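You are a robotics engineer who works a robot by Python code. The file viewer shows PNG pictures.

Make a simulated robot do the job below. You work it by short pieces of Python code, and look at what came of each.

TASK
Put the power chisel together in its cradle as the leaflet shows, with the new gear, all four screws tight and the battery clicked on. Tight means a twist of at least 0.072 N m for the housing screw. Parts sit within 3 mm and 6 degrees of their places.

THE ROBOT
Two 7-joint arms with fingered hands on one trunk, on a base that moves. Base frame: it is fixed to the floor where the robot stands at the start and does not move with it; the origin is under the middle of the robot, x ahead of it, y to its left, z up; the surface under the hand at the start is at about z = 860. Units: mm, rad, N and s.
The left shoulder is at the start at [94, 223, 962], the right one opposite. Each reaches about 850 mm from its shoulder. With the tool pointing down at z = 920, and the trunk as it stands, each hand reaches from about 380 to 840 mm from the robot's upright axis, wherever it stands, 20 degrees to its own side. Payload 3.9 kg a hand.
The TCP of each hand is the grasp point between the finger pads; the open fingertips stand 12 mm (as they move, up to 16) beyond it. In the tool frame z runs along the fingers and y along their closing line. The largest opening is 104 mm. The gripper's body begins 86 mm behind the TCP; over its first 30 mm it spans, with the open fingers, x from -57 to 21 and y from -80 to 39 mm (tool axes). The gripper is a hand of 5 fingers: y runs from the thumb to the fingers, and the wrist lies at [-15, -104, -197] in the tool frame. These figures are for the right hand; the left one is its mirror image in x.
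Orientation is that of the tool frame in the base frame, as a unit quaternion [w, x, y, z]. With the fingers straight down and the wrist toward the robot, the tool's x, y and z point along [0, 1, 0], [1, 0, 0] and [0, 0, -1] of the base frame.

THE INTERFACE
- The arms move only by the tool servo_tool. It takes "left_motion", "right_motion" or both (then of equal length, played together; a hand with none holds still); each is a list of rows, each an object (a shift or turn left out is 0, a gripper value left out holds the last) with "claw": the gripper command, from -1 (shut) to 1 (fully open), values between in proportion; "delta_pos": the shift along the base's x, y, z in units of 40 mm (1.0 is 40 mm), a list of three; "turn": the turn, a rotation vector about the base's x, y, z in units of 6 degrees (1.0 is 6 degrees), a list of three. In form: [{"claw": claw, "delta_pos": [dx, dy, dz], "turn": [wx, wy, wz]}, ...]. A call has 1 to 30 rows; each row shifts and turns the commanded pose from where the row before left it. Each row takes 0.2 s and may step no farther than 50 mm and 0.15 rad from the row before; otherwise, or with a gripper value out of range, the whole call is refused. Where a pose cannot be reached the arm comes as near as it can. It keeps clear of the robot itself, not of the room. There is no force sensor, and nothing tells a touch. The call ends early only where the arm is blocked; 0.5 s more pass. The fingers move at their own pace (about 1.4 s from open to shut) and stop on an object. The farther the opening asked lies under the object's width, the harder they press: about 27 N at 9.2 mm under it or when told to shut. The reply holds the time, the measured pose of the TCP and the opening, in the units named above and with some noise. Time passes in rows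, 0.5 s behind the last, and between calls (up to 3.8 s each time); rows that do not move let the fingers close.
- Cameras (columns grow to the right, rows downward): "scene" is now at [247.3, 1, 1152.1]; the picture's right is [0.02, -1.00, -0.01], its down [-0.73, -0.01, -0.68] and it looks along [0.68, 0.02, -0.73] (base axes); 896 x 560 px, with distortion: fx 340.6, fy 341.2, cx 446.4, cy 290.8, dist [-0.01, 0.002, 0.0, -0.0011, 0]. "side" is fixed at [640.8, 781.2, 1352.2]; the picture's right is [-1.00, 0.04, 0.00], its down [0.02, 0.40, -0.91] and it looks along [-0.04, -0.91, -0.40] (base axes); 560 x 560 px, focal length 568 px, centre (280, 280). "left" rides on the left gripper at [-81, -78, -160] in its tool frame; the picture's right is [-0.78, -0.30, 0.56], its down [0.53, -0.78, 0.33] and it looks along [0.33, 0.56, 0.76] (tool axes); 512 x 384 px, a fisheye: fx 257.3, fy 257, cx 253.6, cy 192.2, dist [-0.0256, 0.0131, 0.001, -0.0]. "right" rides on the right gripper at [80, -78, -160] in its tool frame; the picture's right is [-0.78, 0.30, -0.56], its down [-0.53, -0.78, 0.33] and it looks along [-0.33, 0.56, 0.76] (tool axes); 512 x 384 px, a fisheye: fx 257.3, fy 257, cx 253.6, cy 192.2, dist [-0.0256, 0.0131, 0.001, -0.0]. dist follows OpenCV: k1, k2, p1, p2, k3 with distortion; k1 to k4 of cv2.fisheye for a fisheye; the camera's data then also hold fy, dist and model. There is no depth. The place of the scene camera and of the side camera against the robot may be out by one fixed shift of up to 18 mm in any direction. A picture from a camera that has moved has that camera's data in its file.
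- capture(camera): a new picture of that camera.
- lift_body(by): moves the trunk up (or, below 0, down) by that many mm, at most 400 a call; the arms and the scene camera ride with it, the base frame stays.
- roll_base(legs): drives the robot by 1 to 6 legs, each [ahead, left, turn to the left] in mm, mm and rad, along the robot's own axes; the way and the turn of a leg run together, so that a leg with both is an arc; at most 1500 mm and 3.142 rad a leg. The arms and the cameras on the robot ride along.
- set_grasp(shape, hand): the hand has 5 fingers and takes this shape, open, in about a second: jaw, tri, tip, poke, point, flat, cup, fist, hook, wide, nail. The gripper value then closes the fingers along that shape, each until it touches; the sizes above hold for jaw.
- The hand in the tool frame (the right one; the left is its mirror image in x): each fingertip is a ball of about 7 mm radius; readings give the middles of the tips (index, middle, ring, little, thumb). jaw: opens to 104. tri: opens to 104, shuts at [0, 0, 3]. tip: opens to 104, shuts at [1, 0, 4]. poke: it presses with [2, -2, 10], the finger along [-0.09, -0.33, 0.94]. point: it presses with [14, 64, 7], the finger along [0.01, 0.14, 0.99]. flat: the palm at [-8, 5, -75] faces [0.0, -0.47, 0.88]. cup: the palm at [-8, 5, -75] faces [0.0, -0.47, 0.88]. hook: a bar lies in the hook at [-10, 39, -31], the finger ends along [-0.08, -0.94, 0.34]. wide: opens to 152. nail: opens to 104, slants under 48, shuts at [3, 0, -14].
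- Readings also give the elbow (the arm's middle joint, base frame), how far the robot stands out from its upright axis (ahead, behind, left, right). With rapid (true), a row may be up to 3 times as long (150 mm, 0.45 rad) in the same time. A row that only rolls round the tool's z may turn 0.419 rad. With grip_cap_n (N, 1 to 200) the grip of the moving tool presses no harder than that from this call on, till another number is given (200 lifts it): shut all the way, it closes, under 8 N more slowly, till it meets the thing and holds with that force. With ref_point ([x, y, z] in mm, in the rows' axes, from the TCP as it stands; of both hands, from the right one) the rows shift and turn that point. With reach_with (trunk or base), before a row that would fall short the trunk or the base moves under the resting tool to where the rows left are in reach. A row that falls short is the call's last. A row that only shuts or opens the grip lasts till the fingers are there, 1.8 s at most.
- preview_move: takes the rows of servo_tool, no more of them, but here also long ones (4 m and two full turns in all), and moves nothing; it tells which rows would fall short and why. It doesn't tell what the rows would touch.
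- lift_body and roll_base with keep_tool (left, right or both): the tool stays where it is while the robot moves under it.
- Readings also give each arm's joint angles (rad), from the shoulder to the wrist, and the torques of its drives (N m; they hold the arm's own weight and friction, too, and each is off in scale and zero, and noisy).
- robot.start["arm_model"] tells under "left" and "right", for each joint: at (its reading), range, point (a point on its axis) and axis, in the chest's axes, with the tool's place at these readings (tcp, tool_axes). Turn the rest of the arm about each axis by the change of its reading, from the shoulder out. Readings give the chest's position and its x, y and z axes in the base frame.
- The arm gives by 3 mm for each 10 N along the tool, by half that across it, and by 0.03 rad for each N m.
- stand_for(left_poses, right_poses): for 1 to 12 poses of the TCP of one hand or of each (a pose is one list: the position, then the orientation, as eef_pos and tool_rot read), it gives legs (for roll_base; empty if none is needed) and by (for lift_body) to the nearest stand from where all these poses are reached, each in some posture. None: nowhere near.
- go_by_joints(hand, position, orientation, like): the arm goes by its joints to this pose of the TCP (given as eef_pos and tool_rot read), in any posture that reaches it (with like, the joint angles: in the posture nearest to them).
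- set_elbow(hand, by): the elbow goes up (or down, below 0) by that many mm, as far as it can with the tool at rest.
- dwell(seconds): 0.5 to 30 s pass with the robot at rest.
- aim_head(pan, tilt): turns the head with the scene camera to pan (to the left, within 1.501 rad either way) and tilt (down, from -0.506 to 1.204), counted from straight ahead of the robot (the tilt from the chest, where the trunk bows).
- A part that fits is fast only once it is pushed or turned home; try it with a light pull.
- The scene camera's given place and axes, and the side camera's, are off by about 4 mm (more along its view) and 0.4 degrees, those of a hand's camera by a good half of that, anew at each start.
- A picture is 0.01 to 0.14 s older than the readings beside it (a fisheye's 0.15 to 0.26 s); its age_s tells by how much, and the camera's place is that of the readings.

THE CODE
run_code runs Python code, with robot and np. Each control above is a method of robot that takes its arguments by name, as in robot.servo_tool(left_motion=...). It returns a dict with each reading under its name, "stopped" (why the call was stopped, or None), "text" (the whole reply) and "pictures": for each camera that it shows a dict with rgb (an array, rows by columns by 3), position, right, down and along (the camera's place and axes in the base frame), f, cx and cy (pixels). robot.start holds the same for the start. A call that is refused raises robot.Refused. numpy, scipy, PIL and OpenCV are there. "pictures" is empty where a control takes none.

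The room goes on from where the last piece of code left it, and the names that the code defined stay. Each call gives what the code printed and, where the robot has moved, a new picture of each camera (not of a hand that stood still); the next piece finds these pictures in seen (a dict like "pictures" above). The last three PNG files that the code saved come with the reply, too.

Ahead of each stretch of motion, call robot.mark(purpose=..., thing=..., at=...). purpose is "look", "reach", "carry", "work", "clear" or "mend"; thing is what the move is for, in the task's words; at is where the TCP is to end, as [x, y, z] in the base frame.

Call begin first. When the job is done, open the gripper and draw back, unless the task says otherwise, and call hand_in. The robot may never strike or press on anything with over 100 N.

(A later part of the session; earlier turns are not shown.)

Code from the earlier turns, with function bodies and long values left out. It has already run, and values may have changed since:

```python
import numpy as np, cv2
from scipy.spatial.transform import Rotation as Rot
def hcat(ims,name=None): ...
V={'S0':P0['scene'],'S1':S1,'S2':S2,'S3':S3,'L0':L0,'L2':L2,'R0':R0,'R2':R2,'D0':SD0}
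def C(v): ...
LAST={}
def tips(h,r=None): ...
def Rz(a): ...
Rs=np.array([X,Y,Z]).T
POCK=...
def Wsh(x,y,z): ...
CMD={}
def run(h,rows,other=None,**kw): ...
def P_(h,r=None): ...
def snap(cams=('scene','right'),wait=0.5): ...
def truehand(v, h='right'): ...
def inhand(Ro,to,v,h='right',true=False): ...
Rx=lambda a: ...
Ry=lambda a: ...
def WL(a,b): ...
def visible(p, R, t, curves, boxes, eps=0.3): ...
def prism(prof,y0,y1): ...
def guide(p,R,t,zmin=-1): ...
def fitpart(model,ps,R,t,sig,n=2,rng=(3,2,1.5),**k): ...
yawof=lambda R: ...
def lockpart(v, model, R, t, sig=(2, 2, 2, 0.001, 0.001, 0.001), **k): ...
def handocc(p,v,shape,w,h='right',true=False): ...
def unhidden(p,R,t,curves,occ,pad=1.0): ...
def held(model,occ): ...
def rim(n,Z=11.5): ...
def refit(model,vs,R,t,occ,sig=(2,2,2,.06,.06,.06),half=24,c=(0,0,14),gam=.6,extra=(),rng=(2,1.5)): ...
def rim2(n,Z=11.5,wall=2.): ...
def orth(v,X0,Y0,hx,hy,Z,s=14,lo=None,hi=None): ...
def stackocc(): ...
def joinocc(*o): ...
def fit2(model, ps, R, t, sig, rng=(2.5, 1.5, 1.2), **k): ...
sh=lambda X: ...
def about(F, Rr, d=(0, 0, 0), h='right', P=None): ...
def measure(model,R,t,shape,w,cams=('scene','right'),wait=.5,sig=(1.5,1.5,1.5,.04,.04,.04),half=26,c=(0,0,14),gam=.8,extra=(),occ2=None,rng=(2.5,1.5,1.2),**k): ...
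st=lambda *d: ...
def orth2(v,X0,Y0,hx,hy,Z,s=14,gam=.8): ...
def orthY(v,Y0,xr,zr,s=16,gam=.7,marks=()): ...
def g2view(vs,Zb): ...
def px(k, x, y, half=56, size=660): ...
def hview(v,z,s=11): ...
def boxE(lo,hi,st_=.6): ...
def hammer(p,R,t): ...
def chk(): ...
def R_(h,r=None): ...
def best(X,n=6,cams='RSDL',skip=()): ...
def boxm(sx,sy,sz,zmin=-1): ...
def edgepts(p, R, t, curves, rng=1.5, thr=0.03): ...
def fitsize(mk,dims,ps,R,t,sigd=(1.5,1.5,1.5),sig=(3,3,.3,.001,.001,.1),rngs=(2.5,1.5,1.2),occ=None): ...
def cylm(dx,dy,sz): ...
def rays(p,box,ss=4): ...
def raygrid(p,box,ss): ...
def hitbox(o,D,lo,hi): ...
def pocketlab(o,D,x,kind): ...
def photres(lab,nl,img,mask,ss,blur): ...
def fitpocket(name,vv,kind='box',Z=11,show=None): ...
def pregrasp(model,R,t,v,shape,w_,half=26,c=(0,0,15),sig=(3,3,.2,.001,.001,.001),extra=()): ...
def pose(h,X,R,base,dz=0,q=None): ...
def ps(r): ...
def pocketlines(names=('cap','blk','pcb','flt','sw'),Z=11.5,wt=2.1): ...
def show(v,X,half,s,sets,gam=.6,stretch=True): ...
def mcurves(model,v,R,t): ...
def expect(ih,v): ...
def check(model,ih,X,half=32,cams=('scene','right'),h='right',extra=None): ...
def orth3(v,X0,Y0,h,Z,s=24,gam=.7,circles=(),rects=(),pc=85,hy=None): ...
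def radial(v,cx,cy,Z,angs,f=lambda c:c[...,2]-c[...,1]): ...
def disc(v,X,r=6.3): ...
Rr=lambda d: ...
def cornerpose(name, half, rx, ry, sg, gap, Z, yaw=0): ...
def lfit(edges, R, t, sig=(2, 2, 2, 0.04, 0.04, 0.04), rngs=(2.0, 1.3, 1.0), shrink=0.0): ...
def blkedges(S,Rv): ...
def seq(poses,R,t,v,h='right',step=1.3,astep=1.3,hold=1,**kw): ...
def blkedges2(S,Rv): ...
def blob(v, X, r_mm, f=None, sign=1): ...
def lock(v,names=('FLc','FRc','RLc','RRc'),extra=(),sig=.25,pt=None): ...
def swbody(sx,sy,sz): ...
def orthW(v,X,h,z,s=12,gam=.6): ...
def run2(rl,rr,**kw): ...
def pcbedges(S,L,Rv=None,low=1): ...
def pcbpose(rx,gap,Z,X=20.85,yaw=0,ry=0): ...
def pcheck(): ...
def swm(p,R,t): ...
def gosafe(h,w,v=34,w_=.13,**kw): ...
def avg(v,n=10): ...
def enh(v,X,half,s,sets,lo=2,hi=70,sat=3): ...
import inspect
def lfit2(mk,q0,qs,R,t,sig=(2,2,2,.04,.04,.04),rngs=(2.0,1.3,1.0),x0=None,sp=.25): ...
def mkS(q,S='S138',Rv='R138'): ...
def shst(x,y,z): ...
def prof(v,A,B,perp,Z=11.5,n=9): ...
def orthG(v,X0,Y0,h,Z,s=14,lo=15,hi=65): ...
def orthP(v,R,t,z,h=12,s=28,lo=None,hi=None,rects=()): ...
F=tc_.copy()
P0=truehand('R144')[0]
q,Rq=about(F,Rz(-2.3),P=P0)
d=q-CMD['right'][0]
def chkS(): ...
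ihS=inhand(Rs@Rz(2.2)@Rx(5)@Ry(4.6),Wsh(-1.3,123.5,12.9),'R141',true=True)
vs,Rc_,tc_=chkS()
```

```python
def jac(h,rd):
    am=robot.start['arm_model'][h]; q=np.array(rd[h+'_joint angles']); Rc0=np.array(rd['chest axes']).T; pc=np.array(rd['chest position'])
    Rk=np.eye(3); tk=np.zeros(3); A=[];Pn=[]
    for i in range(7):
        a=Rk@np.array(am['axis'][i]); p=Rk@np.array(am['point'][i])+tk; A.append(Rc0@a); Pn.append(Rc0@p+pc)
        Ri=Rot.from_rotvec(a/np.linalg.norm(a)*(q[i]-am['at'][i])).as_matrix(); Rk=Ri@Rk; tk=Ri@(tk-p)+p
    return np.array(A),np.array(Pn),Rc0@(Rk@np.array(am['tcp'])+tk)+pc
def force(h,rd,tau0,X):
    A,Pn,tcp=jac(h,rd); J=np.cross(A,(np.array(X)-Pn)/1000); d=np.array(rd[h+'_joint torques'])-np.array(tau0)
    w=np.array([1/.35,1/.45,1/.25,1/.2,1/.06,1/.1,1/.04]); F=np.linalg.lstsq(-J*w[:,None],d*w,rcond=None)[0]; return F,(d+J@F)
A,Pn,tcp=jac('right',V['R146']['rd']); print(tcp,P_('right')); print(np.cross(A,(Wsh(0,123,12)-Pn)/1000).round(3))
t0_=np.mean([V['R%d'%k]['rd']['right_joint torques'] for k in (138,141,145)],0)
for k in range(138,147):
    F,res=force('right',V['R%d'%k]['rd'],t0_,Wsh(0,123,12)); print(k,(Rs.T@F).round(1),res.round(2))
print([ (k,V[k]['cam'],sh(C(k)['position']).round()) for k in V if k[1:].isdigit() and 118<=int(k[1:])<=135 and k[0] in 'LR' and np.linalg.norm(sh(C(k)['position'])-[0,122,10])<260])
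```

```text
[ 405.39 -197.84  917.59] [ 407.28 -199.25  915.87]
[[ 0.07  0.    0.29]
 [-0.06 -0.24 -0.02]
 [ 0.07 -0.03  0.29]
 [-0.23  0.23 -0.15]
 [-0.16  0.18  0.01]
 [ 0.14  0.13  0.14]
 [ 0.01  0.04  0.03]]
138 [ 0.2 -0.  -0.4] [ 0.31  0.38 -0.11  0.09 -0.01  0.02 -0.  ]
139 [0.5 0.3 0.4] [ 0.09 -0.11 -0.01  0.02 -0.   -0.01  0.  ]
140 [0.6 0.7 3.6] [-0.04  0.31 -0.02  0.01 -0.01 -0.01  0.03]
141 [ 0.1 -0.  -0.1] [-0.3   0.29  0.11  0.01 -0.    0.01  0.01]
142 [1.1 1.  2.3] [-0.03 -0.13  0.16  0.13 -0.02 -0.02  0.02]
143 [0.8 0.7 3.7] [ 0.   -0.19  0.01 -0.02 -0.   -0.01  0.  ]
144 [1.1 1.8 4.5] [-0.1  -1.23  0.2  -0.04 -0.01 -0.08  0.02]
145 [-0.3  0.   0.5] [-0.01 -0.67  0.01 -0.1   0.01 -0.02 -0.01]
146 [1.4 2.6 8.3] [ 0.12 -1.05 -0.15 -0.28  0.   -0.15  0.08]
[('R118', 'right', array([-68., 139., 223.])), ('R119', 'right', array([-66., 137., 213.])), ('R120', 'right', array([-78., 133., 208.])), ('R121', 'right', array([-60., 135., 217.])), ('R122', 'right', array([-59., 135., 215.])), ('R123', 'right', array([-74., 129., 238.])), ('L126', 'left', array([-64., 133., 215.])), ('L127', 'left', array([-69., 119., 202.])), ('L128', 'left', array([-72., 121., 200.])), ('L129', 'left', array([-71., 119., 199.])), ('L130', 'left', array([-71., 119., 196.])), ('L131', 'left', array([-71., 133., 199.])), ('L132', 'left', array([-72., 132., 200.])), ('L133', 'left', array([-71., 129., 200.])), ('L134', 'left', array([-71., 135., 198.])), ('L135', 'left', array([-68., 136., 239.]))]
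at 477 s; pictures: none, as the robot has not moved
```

```python
X,Y,sx,sy=POCK['sw']; rc=[(X,Y,sx,sy,(255,255,0))]
ims=[orth3(v,0,117,26,11.5,s=10,rects=rc,pc=97,gam=.7) for v in ('L130','L133','L134')]
hcat(ims,'a.png')
ims=[orth3(v,0,117,26,11.5,s=10,rects=rc,pc=97,gam=.7) for v in ('R120','S135','S133')]
hcat(ims,'b.png')
ims=[show(v,Wsh(0,112,20),40,740,[((255,0,255),pocketlines(['sw']))],gam=.6) for v in ('S135','L135')]
hcat(ims,'c.png')
```

```text
at 477 s; pictures: a.png, b.png, c.png
```

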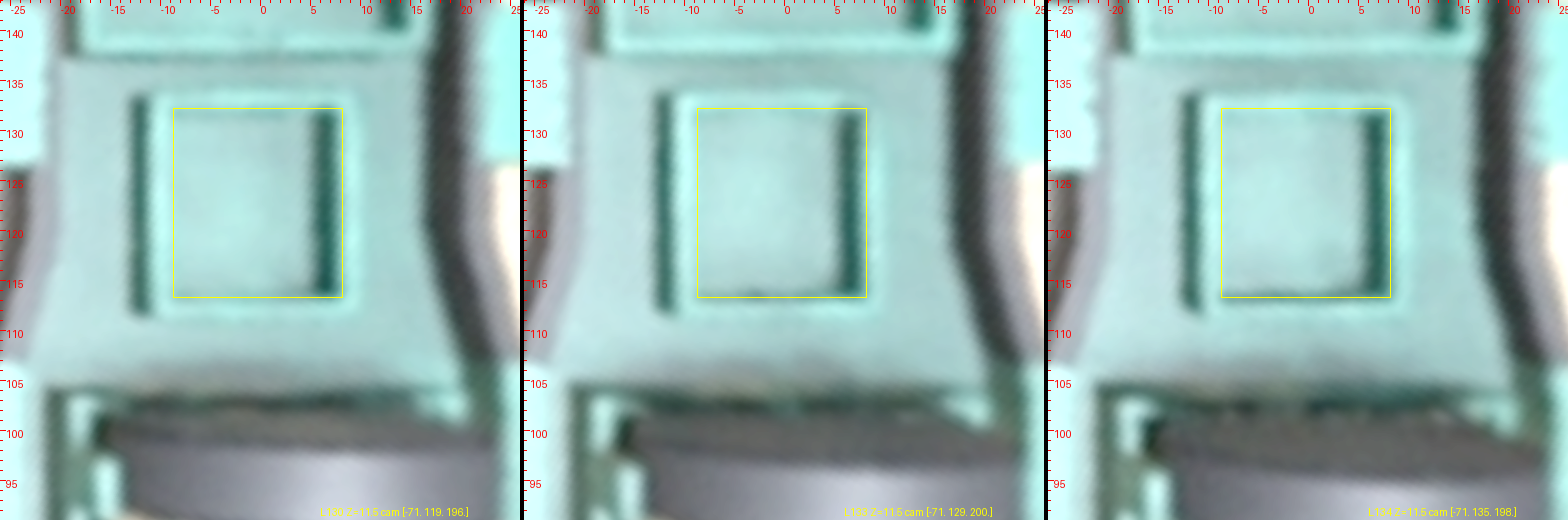

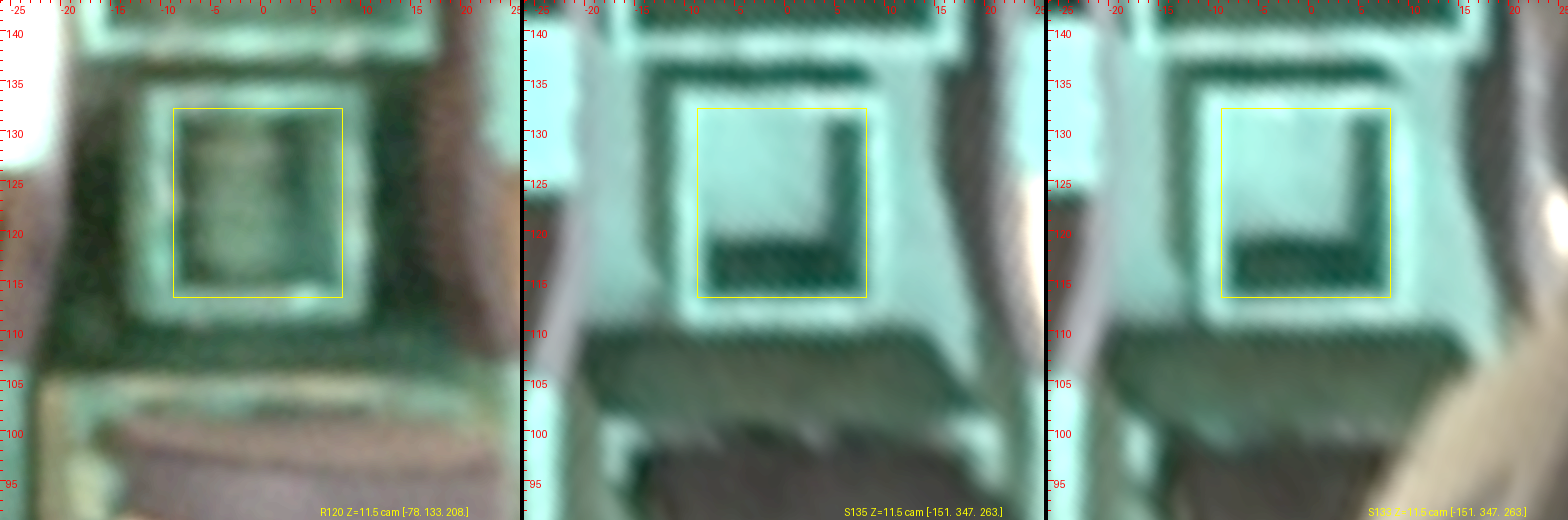

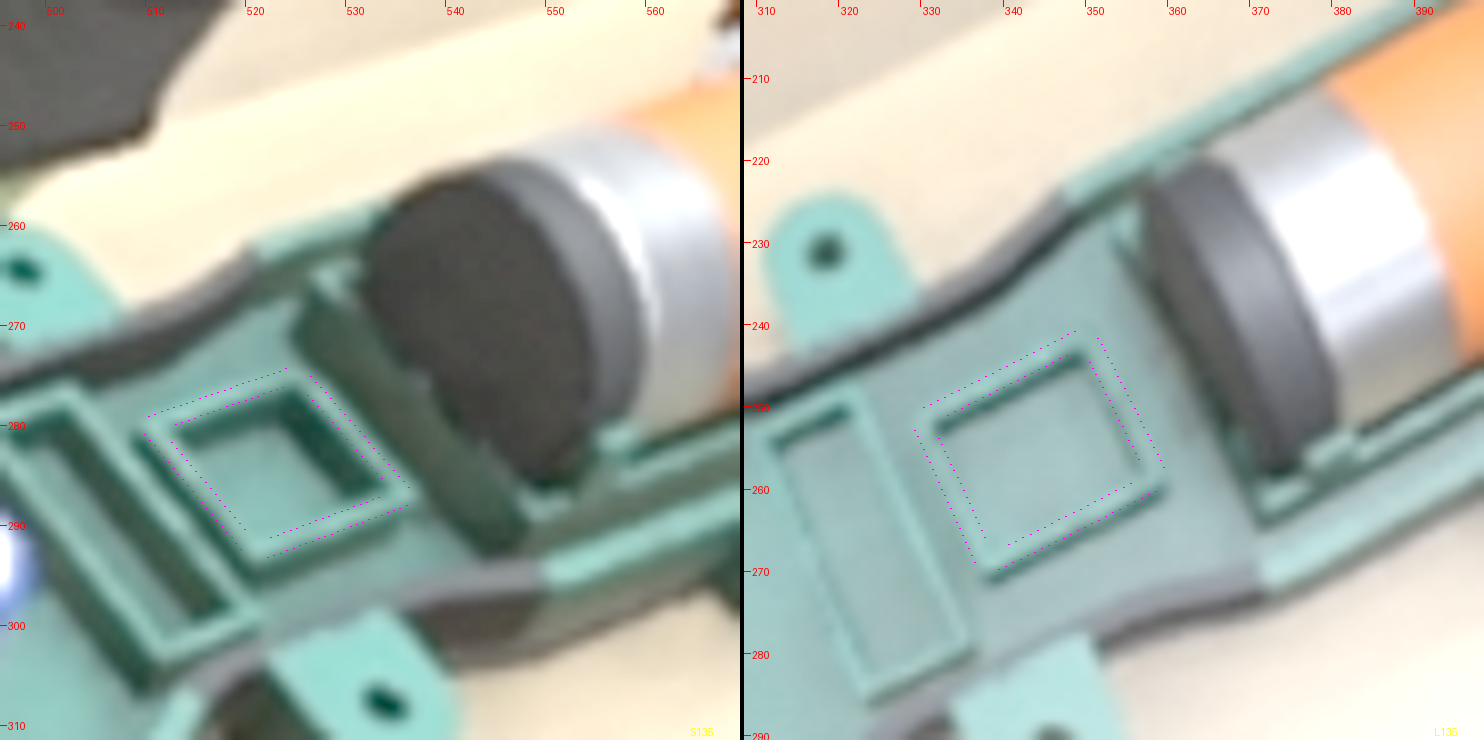

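```python
for k in range(138,147):
    f_=np.array(V['R%d'%k]['rd']['right_fingertips']); print(k,f_[0],f_[1],f_[4])
ims=[enh('R%d'%k,V['R%d'%k]['right_P']+V['R%d'%k]['right_R']@np.array([-10,6,-5.]),36,760,[],hi=85,sat=1.2) for k in (145,146)]
hcat(ims,'a.png')
vs=snap(('side',),wait=0); avg(vs[0],10)
hcat([enh(vs[0],Wsh(0,115,35),70,760,[],hi=85,sat=1.3),enh('S146',Wsh(10,108,40),45,760,[],hi=60,sat=1.3)],'b.png')
```

```text
138 [ 9.8 13.1  3.9] [-7.4 12.6  3.1] [  0.9 -13.4   3.2]
139 [ 9.8 13.1  3.9] [-7.4 12.6  3.1] [  0.9 -13.4   3.2]
140 [ 9.8 13.1  3.9] [-8.4 13.4  2.9] [  0.9 -13.4   3.2]
141 [ 9.8 13.1  3.9] [-8.4 13.4  2.9] [  0.1 -12.1   3.3]
142 [ 9.8 13.1  3.9] [-8.4 13.4  2.9] [  0.8 -13.    3.3]
143 [ 9.8 13.1  3.9] [-8.4 13.4  2.9] [  0.8 -13.    3.3]
144 [ 9.8 13.1  3.9] [-8.4 13.4  2.9] [  0.8 -13.    3.3]
145 [ 9.8 13.1  3.9] [-8.4 13.4  2.9] [ -0.3 -12.8   3.4]
146 [ 9.8 13.1  3.9] [-8.5 14.4  4.5] [ -0.2 -11.7   2.7]
views ['D147']
at 477 s; pictures: a.png, b.png
```

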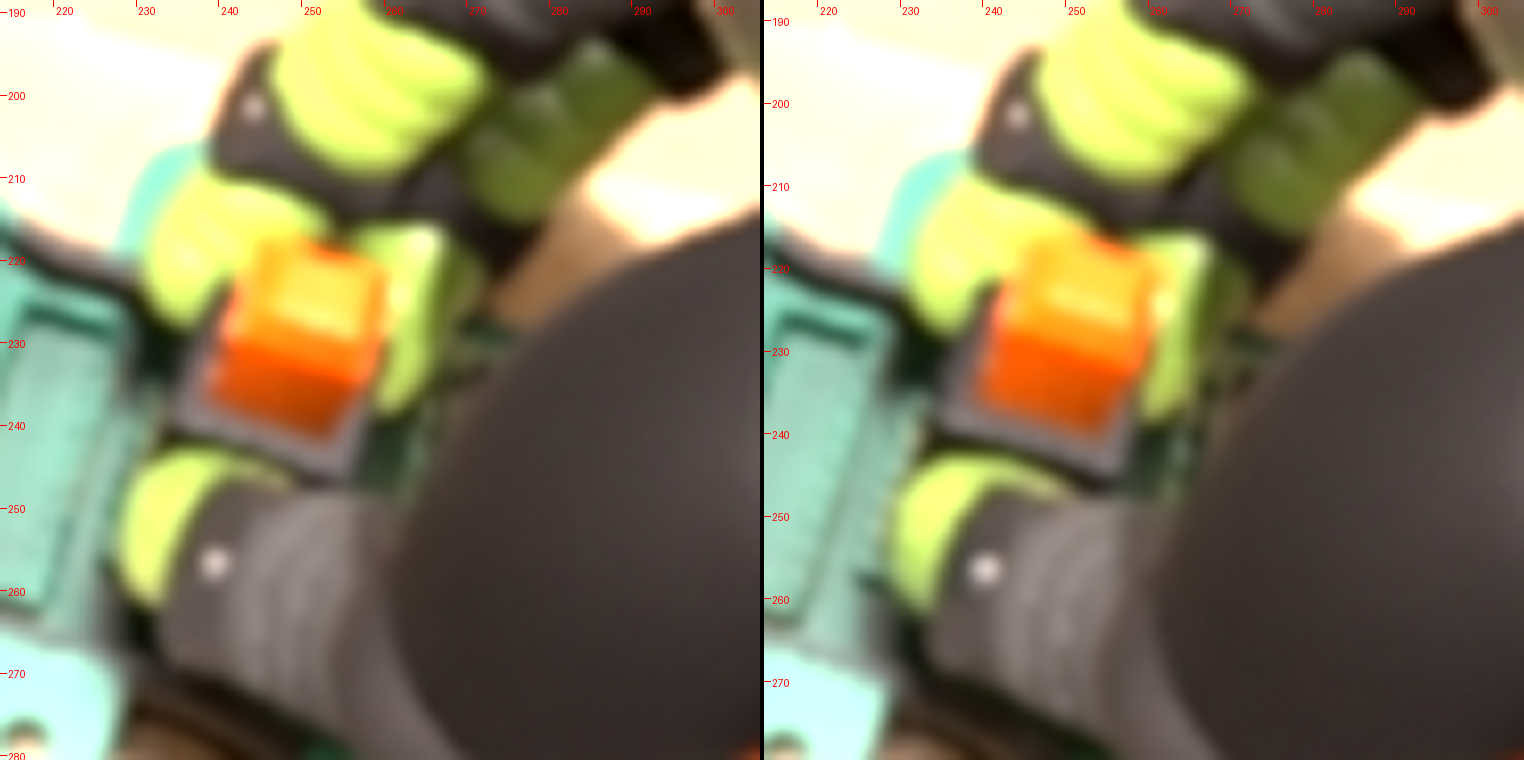

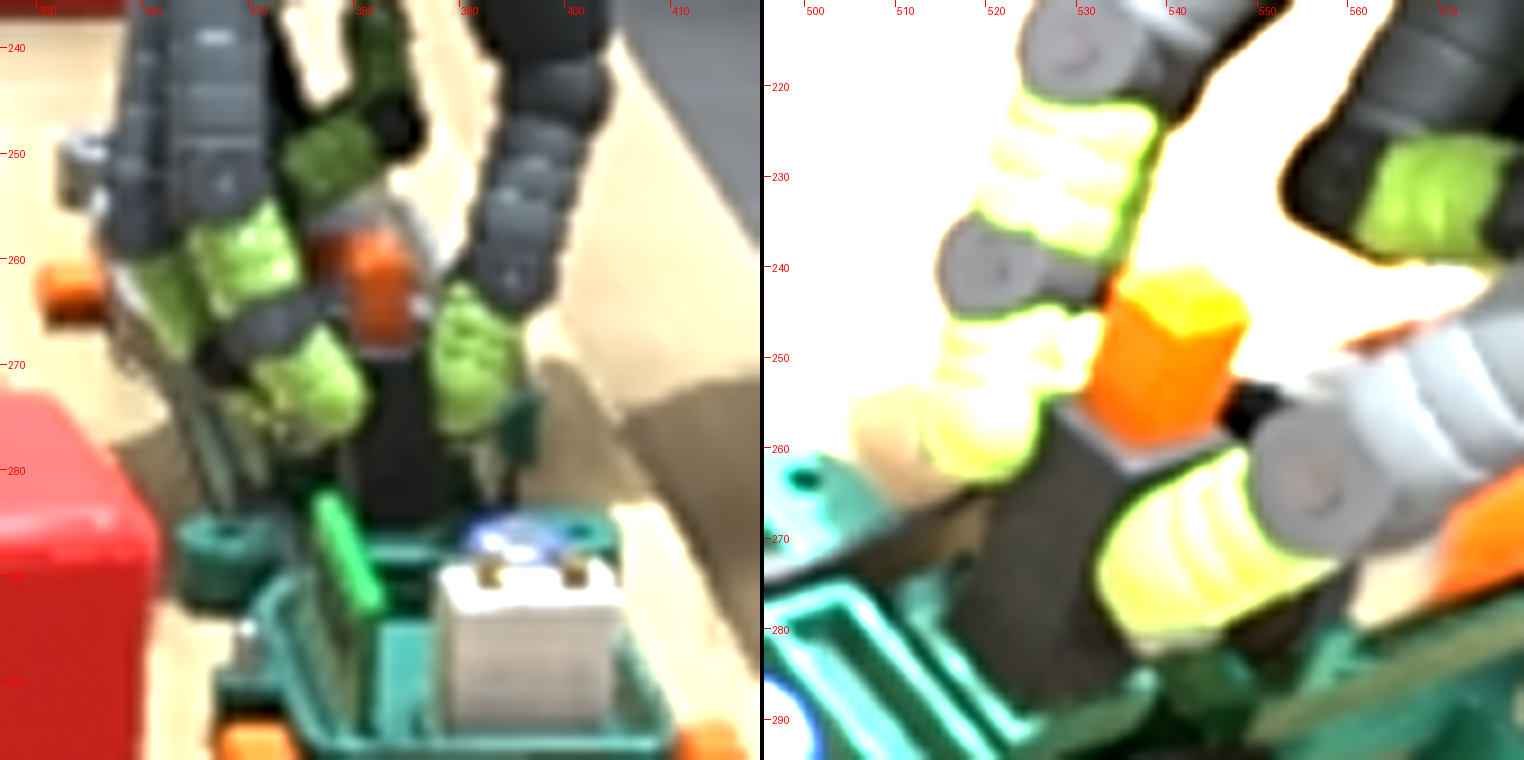

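```python
avg('D147',25)
try: lock('D147')
except Exception as e: print('lock',e)
Rf,tf=Rc_,tc_
hcat([enh('D147',Wsh(0,123,22),36,760,[],lo=1,hi=45,sat=2),enh('D147',Wsh(0,123,22),36,760,[((255,0,255),mcurves(swm,'D147',Rf,tf)),((255,255,0),pocketlines(['sw','flt']))],lo=1,hi=45,sat=2)],'a.png')
avg('S146',25)
hcat([enh('S146',Wsh(-4,119,13),15,760,[],lo=1,hi=75,sat=2.5),enh('S146',Wsh(-4,119,13),15,760,[((255,0,255),mcurves(swm,'S146',Rf,tf)),((255,255,0),pocketlines(['sw']))],lo=1,hi=75,sat=2.5)],'b.png')
```

```text
D147 4 holes; px before [ 0.   0.  -0.3 -0.3  0.1  0.2 -0.1  0.6] after [ 0.1 -0.1 -0.2 -0.4  0.1  0.1 -0.1  0.5]
at 477 s; pictures: a.png, b.png
```

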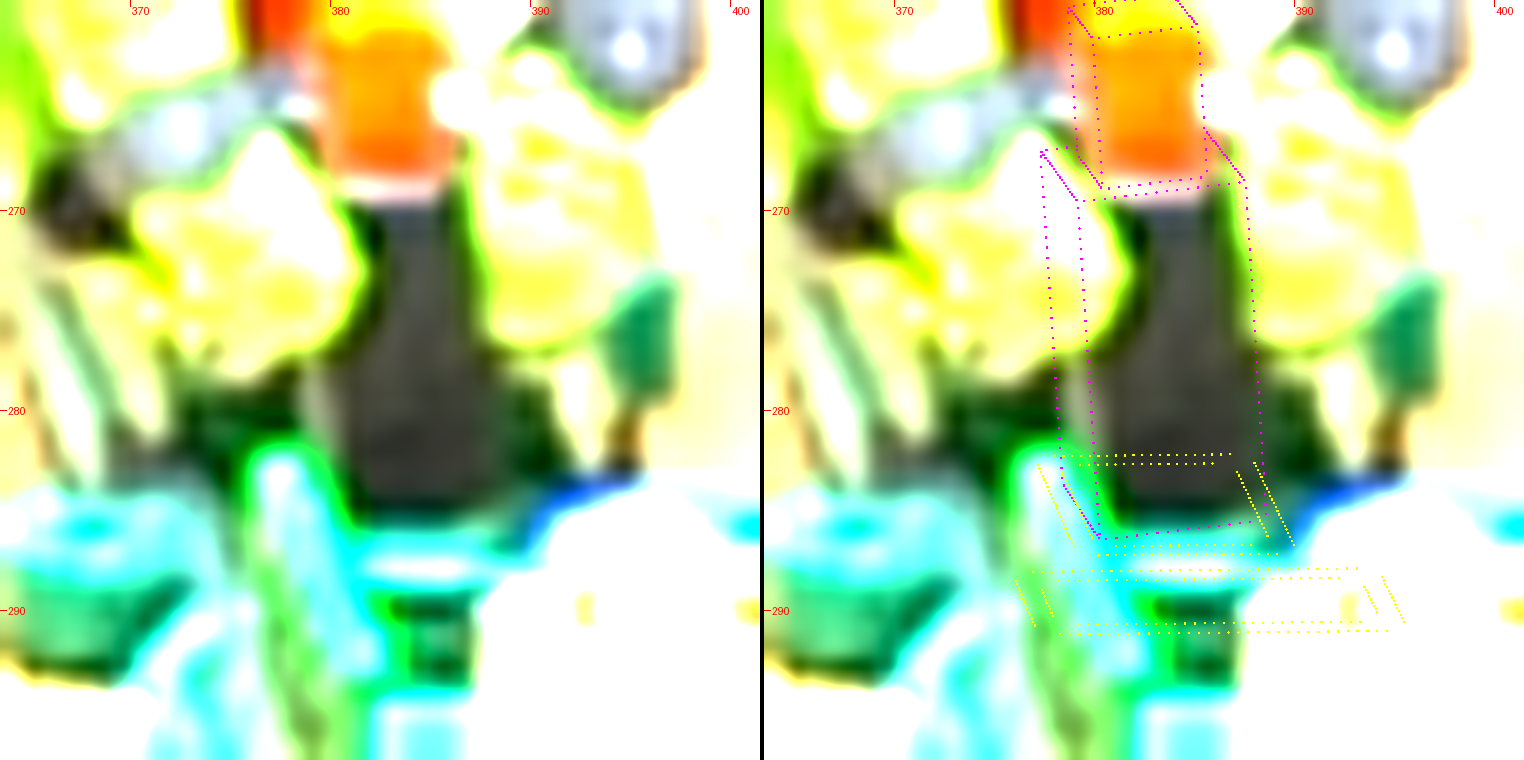

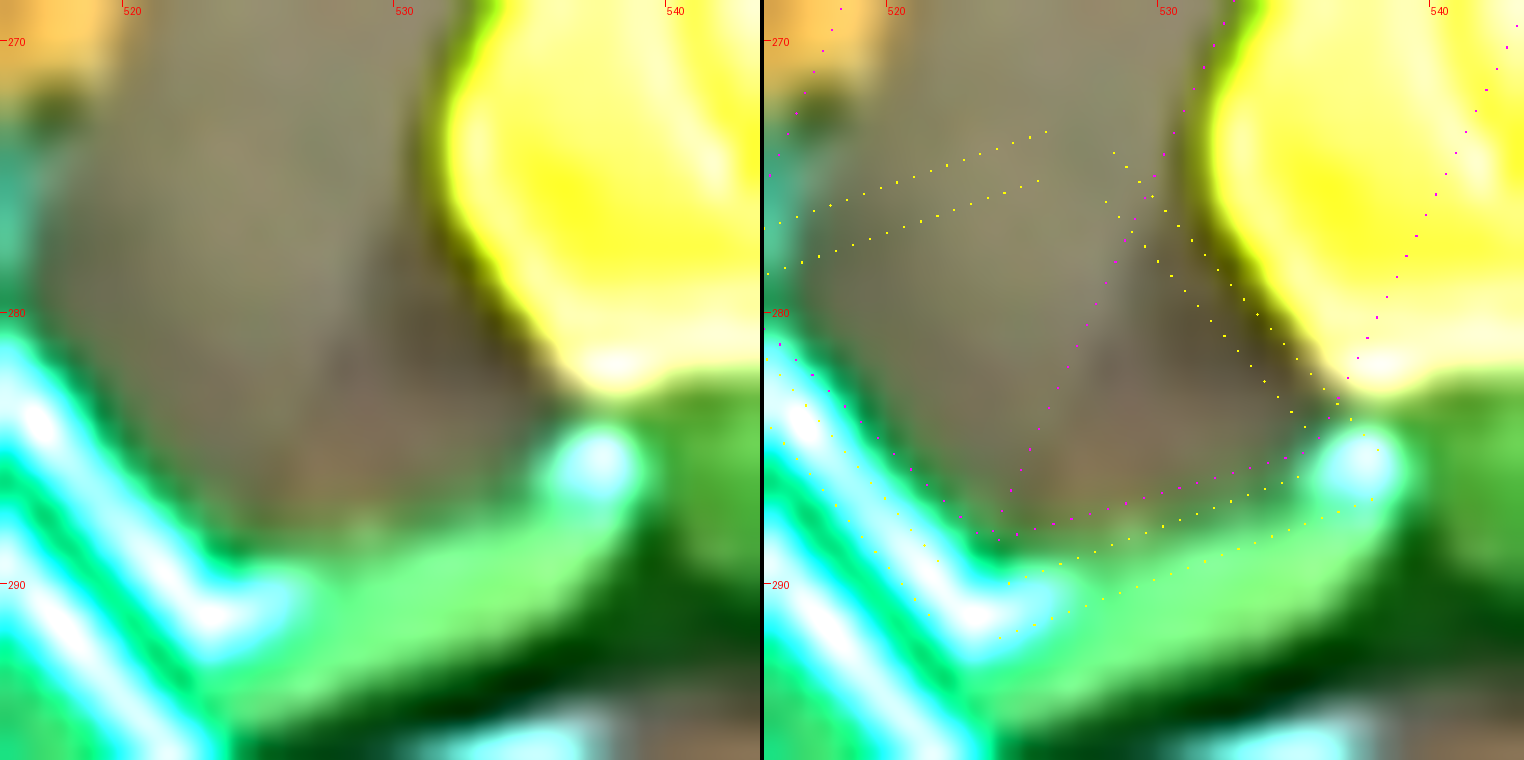

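```python
r=run('right',[shst(.3,0,1.4),shst(.4,0,1.2),shst(.9,-.1,.1),shst(0,0,0),shst(0,0,-1.2),shst(0,0,-1.2),shst(0,0,0)])
vs,Rc_,tc_=chkS()
F,res=force('right',LAST,t0_,Wsh(0,123,12)); print('F',(Rs.T@F).round(1),LAST['right_fingertips'])
```

```text
views ['S148', 'R148']
S148 5 holes; px before [ 0.4  0.4  0.4 -0.1  0.4  0.1  0.4  0.2  0.3  0.3] after [ 0.   0.2  0.1 -0.3 -0.  -0.   0.   0.  -0.1  0.1]
R148 2 holes; px before [0.4 0.7 0.9 0. ] after [-0.1  0.2  0.2 -0.1]
expected shell xyz [  1.15 122.07  11.18] rot xyz deg [4.96 4.73 0.43]
hand [  2.11 119.24  38.15] true-cmd [-1.19 -2.74  4.34] open 10.7 torques [3.03, -2.47, 3.19, -0.58, -0.28, -0.11, -0.2]
res {0: [0.3, 0.2], 1: [0.3], 2: [0.0, 0.5, -0.1], 3: [-0.4, -0.1, 0.2], 4: [0.4], 5: [0.2, 0.0, 0.4], 6: [-0.3, 0.6], 7: [-0.1], 8: [-0.3], 9: [-0.2, -0.1], 10: [-0.0], 11: [-0.1, -0.3], 12: [-0.7, 0.0], 13: [-0.2, -0.1], 14: [-0.1, -0.0], 15: [-0.1, 0.0], 16: [-0.1, -0.0], 17: [0.1, 0.1]}
sd [0.3  0.36 0.21 0.54 0.46 1.36 0.01 0.01 0.01 0.01 0.01 0.01] q [ 7.92  8.93 33.4   4.94  5.84 48.3 ]
shell xyz [ -0.   123.14  11.87] rot xyz deg [6.09 6.64 1.89]
 corners [array([  8.2, 114.5,  10. ]), array([  7.7, 132.4,  11.9]), array([ -8.2, 131.8,  13.7]), array([ -7.7, 113.9,  11.8])] enc [  2.6  120.55  37.19]
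F [-0.1  1.3  6.4] [[9.8, 13.1, 3.9], [-8.3, 12.5, 4.2], [-24.7, -5.1, -65.4], [-37.4, -5.0, -69.4], [-0.5, -13.0, 2.7]]
at 479 s; pictures: scene, side, a.png, b.png
```

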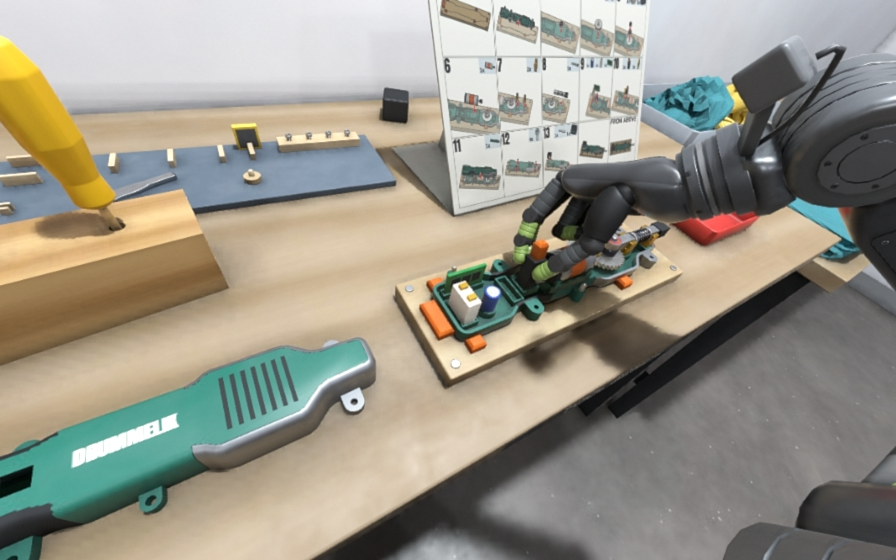

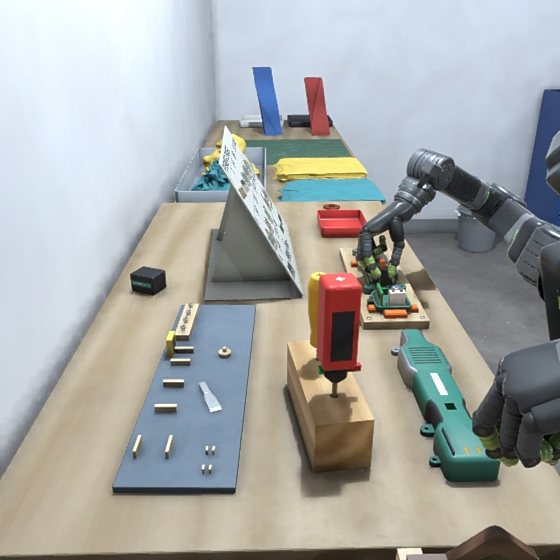

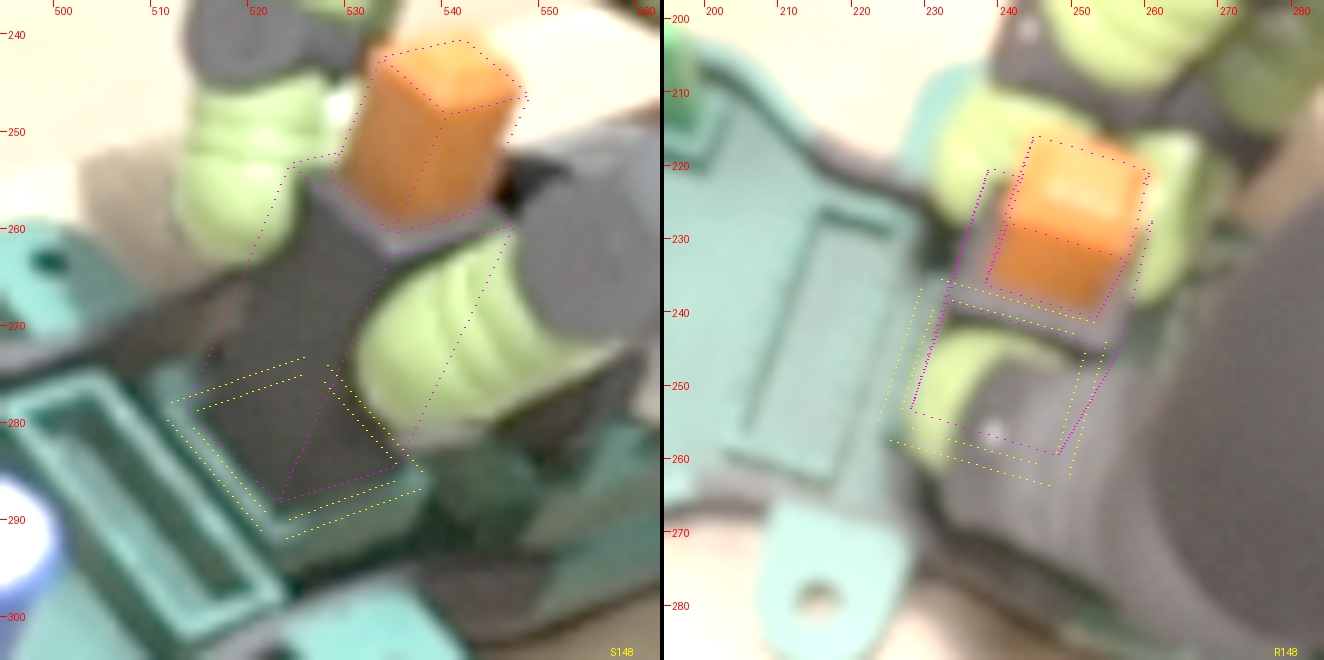

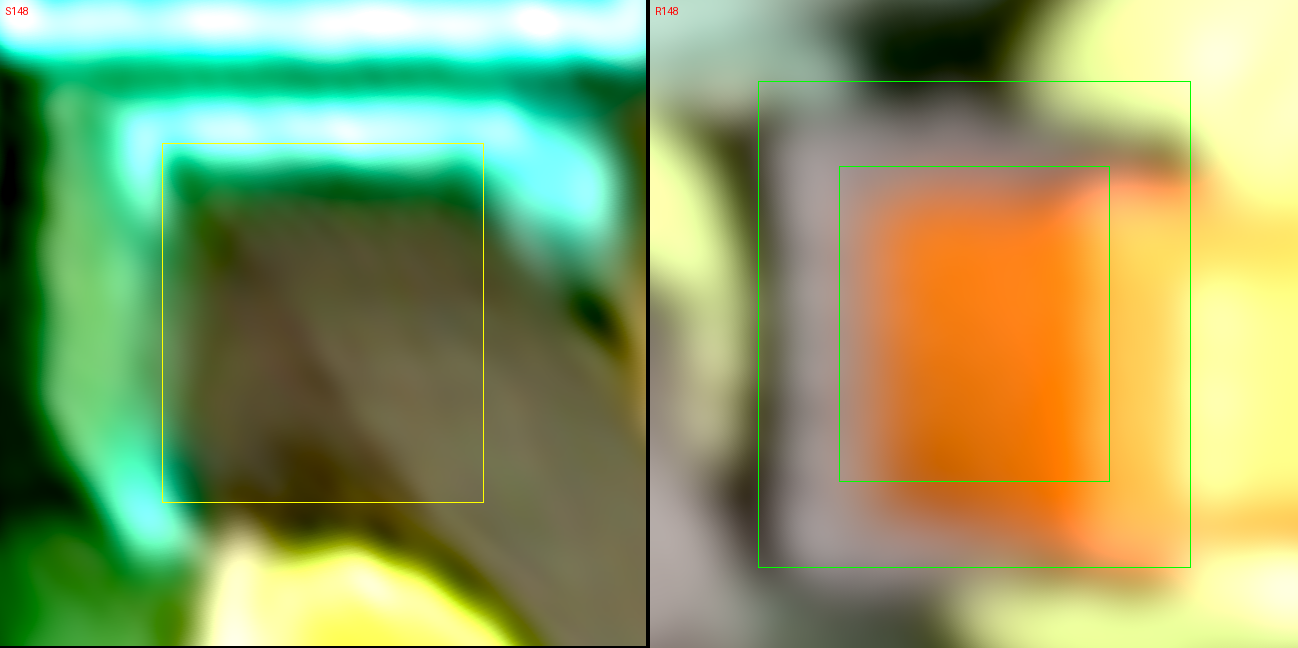

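```python
avg('S148',25)
for nm,A,B,pp in [('near Y125',(-14,125),(0,125),(0,1.5)),('near Y117',(-14,117),(0,117),(0,1.5)),('rear X5',(5,137),(5,123),(1.5,0)),('rear X-3',(-3,137),(-3,123),(2,0))]:
    print(nm,'    ', np.linspace(A[0] if A[0]!=B[0] else A[1],B[0] if A[0]!=B[0] else B[1],29).round(1))
    for v in ['S145','S148']:
        c=prof(v,A,B,pp); print(v,'R  ',c[:,0].round(1)); print(v,'G-R',(c[:,1]-c[:,0]).round(1))
hcat([enh('S148',Wsh(0,121,18),24,760,[],lo=1,hi=55,sat=2.5),enh('S148',Wsh(0,121,18),24,760,[((255,0,255),mcurves(swm,'S148',Rc_,tc_)),((255,255,0),pocketlines(['sw']))],lo=1,hi=55,sat=2.5)],'b.png')
```

```text
near Y125      [-14.  -13.5 -13.  -12.5 -12.  -11.5 -11.  -10.5 -10.   -9.5  -9.   -8.5  -8.   -7.5  -7.   -6.5  -6.   -5.5  -5.   -4.5  -4.   -3.5  -3.   -2.5  -2.   -1.5  -1.   -0.5   0. ]
S145 R   [28.8 32.3 33.7 33.9 33.7 33.4 32.3 29.9 26.6 24.4 23.4 23.  22.8 23.1 23.8 24.5 25.2 25.4 25.1 24.7 24.5 24.6 24.9 25.2 25.3 25.3 25.3 25.2 25.2]
S145 G-R [ 9.   9.5 10.1 10.8 11.5 12.1 12.6 12.8 12.6 11.9 10.7  9.1  7.3  5.4  3.5  2.   0.9 -0.  -0.6 -0.9 -0.9 -0.9 -0.8 -0.7 -0.6 -0.5 -0.4 -0.4 -0.4]
S148 R   [31.8 34.6 35.2 34.9 34.9 35.3 35.6 34.7 32.3 29.1 26.4 24.6 23.5 22.9 22.3 21.8 21.5 21.2 21.2 21.5 21.9 22.3 22.9 23.4 23.9 24.1 24.3 24.5 24.5]
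S148 G-R [ 8.6  8.9  9.4  9.9 10.5 11.2 11.6 11.7 11.3 10.6  9.3  7.8  6.3  4.7  3.1  1.8  0.8  0.2 -0.1 -0.3 -0.4 -0.5 -0.5 -0.6 -0.6 -0.5 -0.5 -0.6 -0.5]
near Y117      [-14.  -13.5 -13.  -12.5 -12.  -11.5 -11.  -10.5 -10.   -9.5  -9.   -8.5  -8.   -7.5  -7.   -6.5  -6.   -5.5  -5.   -4.5  -4.   -3.5  -3.   -2.5  -2.   -1.5  -1.   -0.5   0. ]
S145 R   [19.9 25.8 30.2 33.1 34.2 34.2 34.  33.5 32.4 30.5 27.6 24.7 22.6 21.7 21.7 22.2 22.8 23.2 23.5 23.6 23.8 23.8 23.7 23.4 23.2 23.3 23.6 23.8 24.3]
S145 G-R [ 7.9  8.9 10.  11.2 12.5 13.6 14.4 14.7 14.4 13.3 11.4  9.1  6.8  4.8  2.9  1.4  0.3 -0.4 -0.7 -0.9 -1.1 -1.  -1.  -0.9 -0.9 -0.9 -0.9 -0.9 -0.9]
S148 R   [22.6 28.8 33.2 35.4 35.6 34.9 34.  33.1 32.4 31.2 28.9 26.2 24.  22.8 22.7 23.2 23.8 24.1 24.1 24.  23.8 23.4 23.  22.5 22.2 22.1 22.2 22.4 22.8]
S148 G-R [ 9.3 10.1 11.  12.2 13.3 14.3 15.3 15.6 15.1 13.9 11.8  9.3  6.8  4.4  2.4  1.   0.2 -0.3 -0.5 -0.6 -0.7 -0.7 -0.8 -0.9 -0.9 -0.9 -1.  -1.  -1. ]
rear X5      [137.  136.5 136.  135.5 135.  134.5 134.  133.5 133.  132.5 132.  131.5 131.  130.5 130.  129.5 129.  128.5 128.  127.5 127.  126.5 126.  125.5 125.  124.5 124.  123.5 123. ]
S145 R   [35.6 19.7 10.7 10.7 18.8 31.5 45.2 55.4 60.4 58.7 51.1 40.1 29.4 21.9 18.8 18.9 20.2 21.4 22.1 22.7 23.1 23.5 23.6 23.7 24.  24.6 25.5 26.3 26.8]
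S145 G-R [26.6 24.2 22.4 21.3 20.8 20.9 21.2 21.4 21.1 20.2 18.6 16.3 13.8 11.2  8.6  6.4  4.4  2.9  1.7  0.8  0.2 -0.2 -0.5 -0.6 -0.5 -0.5 -0.5 -0.6 -0.6]
S148 R   [42.2 23.9 12.9 11.8 19.9 33.  46.7 57.1 62.1 60.3 52.8 41.9 30.7 22.  17.1 16.3 17.7 19.9 21.7 22.8 23.4 23.7 24.  24.2 24.5 24.7 25.  25.4 25.9]
S148 G-R [25.2 23.3 22.  21.7 22.3 23.5 25.  26.1 26.4 25.5 23.5 20.6 17.  13.3  9.7  6.6  4.2  2.4  1.3  0.6  0.  -0.2 -0.3 -0.3 -0.3 -0.3 -0.3 -0.3 -0.3]
rear X-3      [137.  136.5 136.  135.5 135.  134.5 134.  133.5 133.  132.5 132.  131.5 131.  130.5 130.  129.5 129.  128.5 128.  127.5 127.  126.5 126.  125.5 125.  124.5 124.  123.5 123. ]
S145 R   [39.4 25.  16.9 16.6 23.4 34.5 46.4 55.6 59.8 57.2 48.2 36.1 24.9 17.7 15.4 16.8 19.5 21.8 23.2 24.  24.4 24.4 24.5 24.7 24.9 25.2 25.5 25.7 25.6]
S145 G-R [25.6 23.3 21.6 20.8 20.8 21.4 22.2 22.8 22.7 21.9 20.4 18.1 15.3 12.3  9.3  6.8  4.8  3.3  2.1  1.2  0.5 -0.  -0.4 -0.7 -0.8 -0.9 -0.9 -0.9 -0.9]
S148 R   [40.5 23.3 12.7 11.2 18.2 31.4 46.6 58.9 64.6 61.9 52.3 39.6 28.3 20.7 17.6 18.1 19.7 21.  21.7 22.  22.2 22.3 22.4 22.4 22.6 23.  23.5 23.8 24. ]
S148 G-R [26.8 24.5 22.8 22.1 22.5 23.7 25.1 26.2 26.3 25.3 23.2 20.1 16.6 12.8  9.3  6.4  4.1  2.4  1.4  0.7  0.2 -0.1 -0.3 -0.4 -0.4 -0.5 -0.7 -0.8 -0.8]
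at 479 s; pictures: b.png
```

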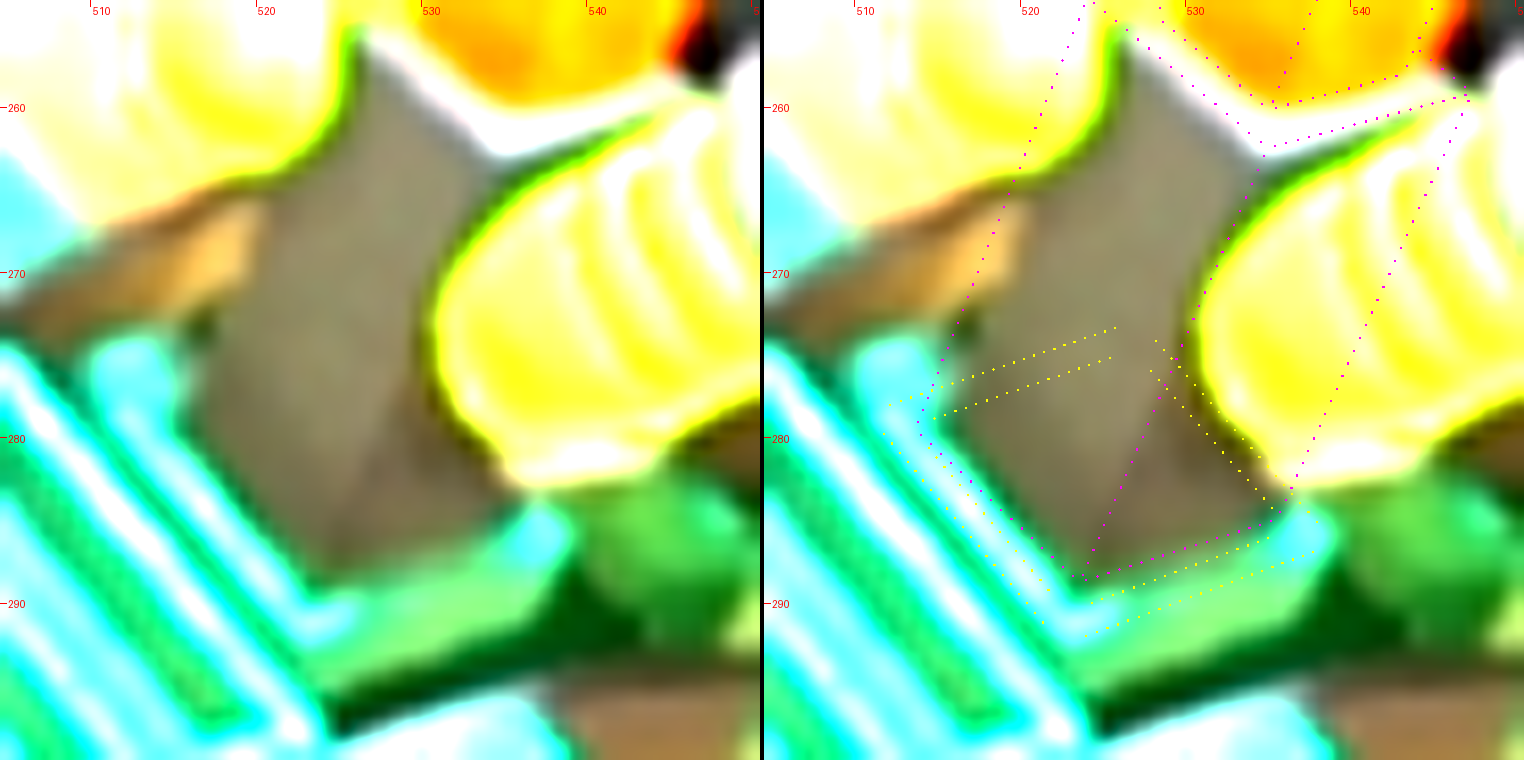

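```python
print(sh(CMD['right'][0]))
r=run('right',[shst(0,.2,1.7),shst(-.2,.4,1.6),shst(-1.0,1.5,.1),shst(0,0,0),shst(0,0,-1.0),shst(0,0,-.9),shst(0,0,0)])
print(sh(CMD['right'][0]))
def mkS2(q,S,Rv): return [e for i,e in enumerate(mkS(q,S,Rv)) if i not in(3,4)]
def chkS():
    vs,Re,te=check(swm,ihS,Wsh(0,123,28),half=36,extra=pocketlines(['sw']))
    for v in vs: avg(v,10)
    S_,Rv_=vs
    F,res=force('right',LAST,t0_,Wsh(0,123,12)); print('F',(Rs.T@F).round(1),LAST['right_fingertips'],'enc',sh(P_('right')).round(2))
    for nm,A,B,pp in [('near Y125',(-14,125),(0,125),(0,1.5)),('near Y117',(-14,117),(0,117),(0,1.5)),('rear X5',(5,137),(5,123),(1.5,0)),('rear X-3',(-3,137),(-3,123),(2,0))]:
        c=prof(S_,A,B,pp); g=c[:,1]-c[:,0]; s=np.linspace(A[0] if A[0]!=B[0] else A[1],B[0] if A[0]!=B[0] else B[1],29); pk=g[7:10].max(); print(nm,'peak',round(pk,1),'half',round(float(np.interp(-pk/2,-g[8:],s[8:])),2),'area',round(float(g[9:].sum()*.5),1))
    X,Y,sx,sy=POCK['sw']
    hcat([orthG(S_,X,Y,17,11.5,s=19),enh(S_,Wsh(0,121,18),24,646,[],lo=1,hi=55,sat=2.5)],'b.png')
    return vs,Re,te
vs,Re,te=chkS()
```

```text
[  3.25 122.    33.81]
[  2.05 124.1   35.31]
views ['S149', 'R149']
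S149 5 holes; px before [ 0.2  0.3  0.3 -0.1  0.3  0.2  0.4  0.2  0.2  0.2] after [-0.   0.2  0.1 -0.2 -0.  -0.   0.1  0.  -0.1  0.1]
R149 2 holes; px before [-0.2  0.3  0.1 -0.2] after [-0.1  0.1  0.1 -0.1]
expected shell xyz [  0.23 122.87  11.31] rot xyz deg [4.97 4.68 0.42]
hand [  1.16 120.03  38.27] true-cmd [-0.97 -4.05  2.97] open 10.7 torques [3.45, -2.2, 3.49, -0.68, 0.05, 0.06, -0.15]
F [1.2 1.  4.4] [[9.8, 13.1, 3.9], [-8.8, 12.5, 2.4], [-24.7, -5.1, -65.4], [-37.4, -5.0, -69.4], [-0.5, -13.0, 2.7]] enc [  1.54 120.43  37.44]
near Y125 peak 12.0 half -8.12 area 14.2
near Y117 peak 17.8 half -8.15 area 21.8
rear X5 peak 19.5 half 130.75 area 37.6
rear X-3 peak 18.5 half 130.54 area 38.1
at 481 s; pictures: scene, side, a.png, b.png
```

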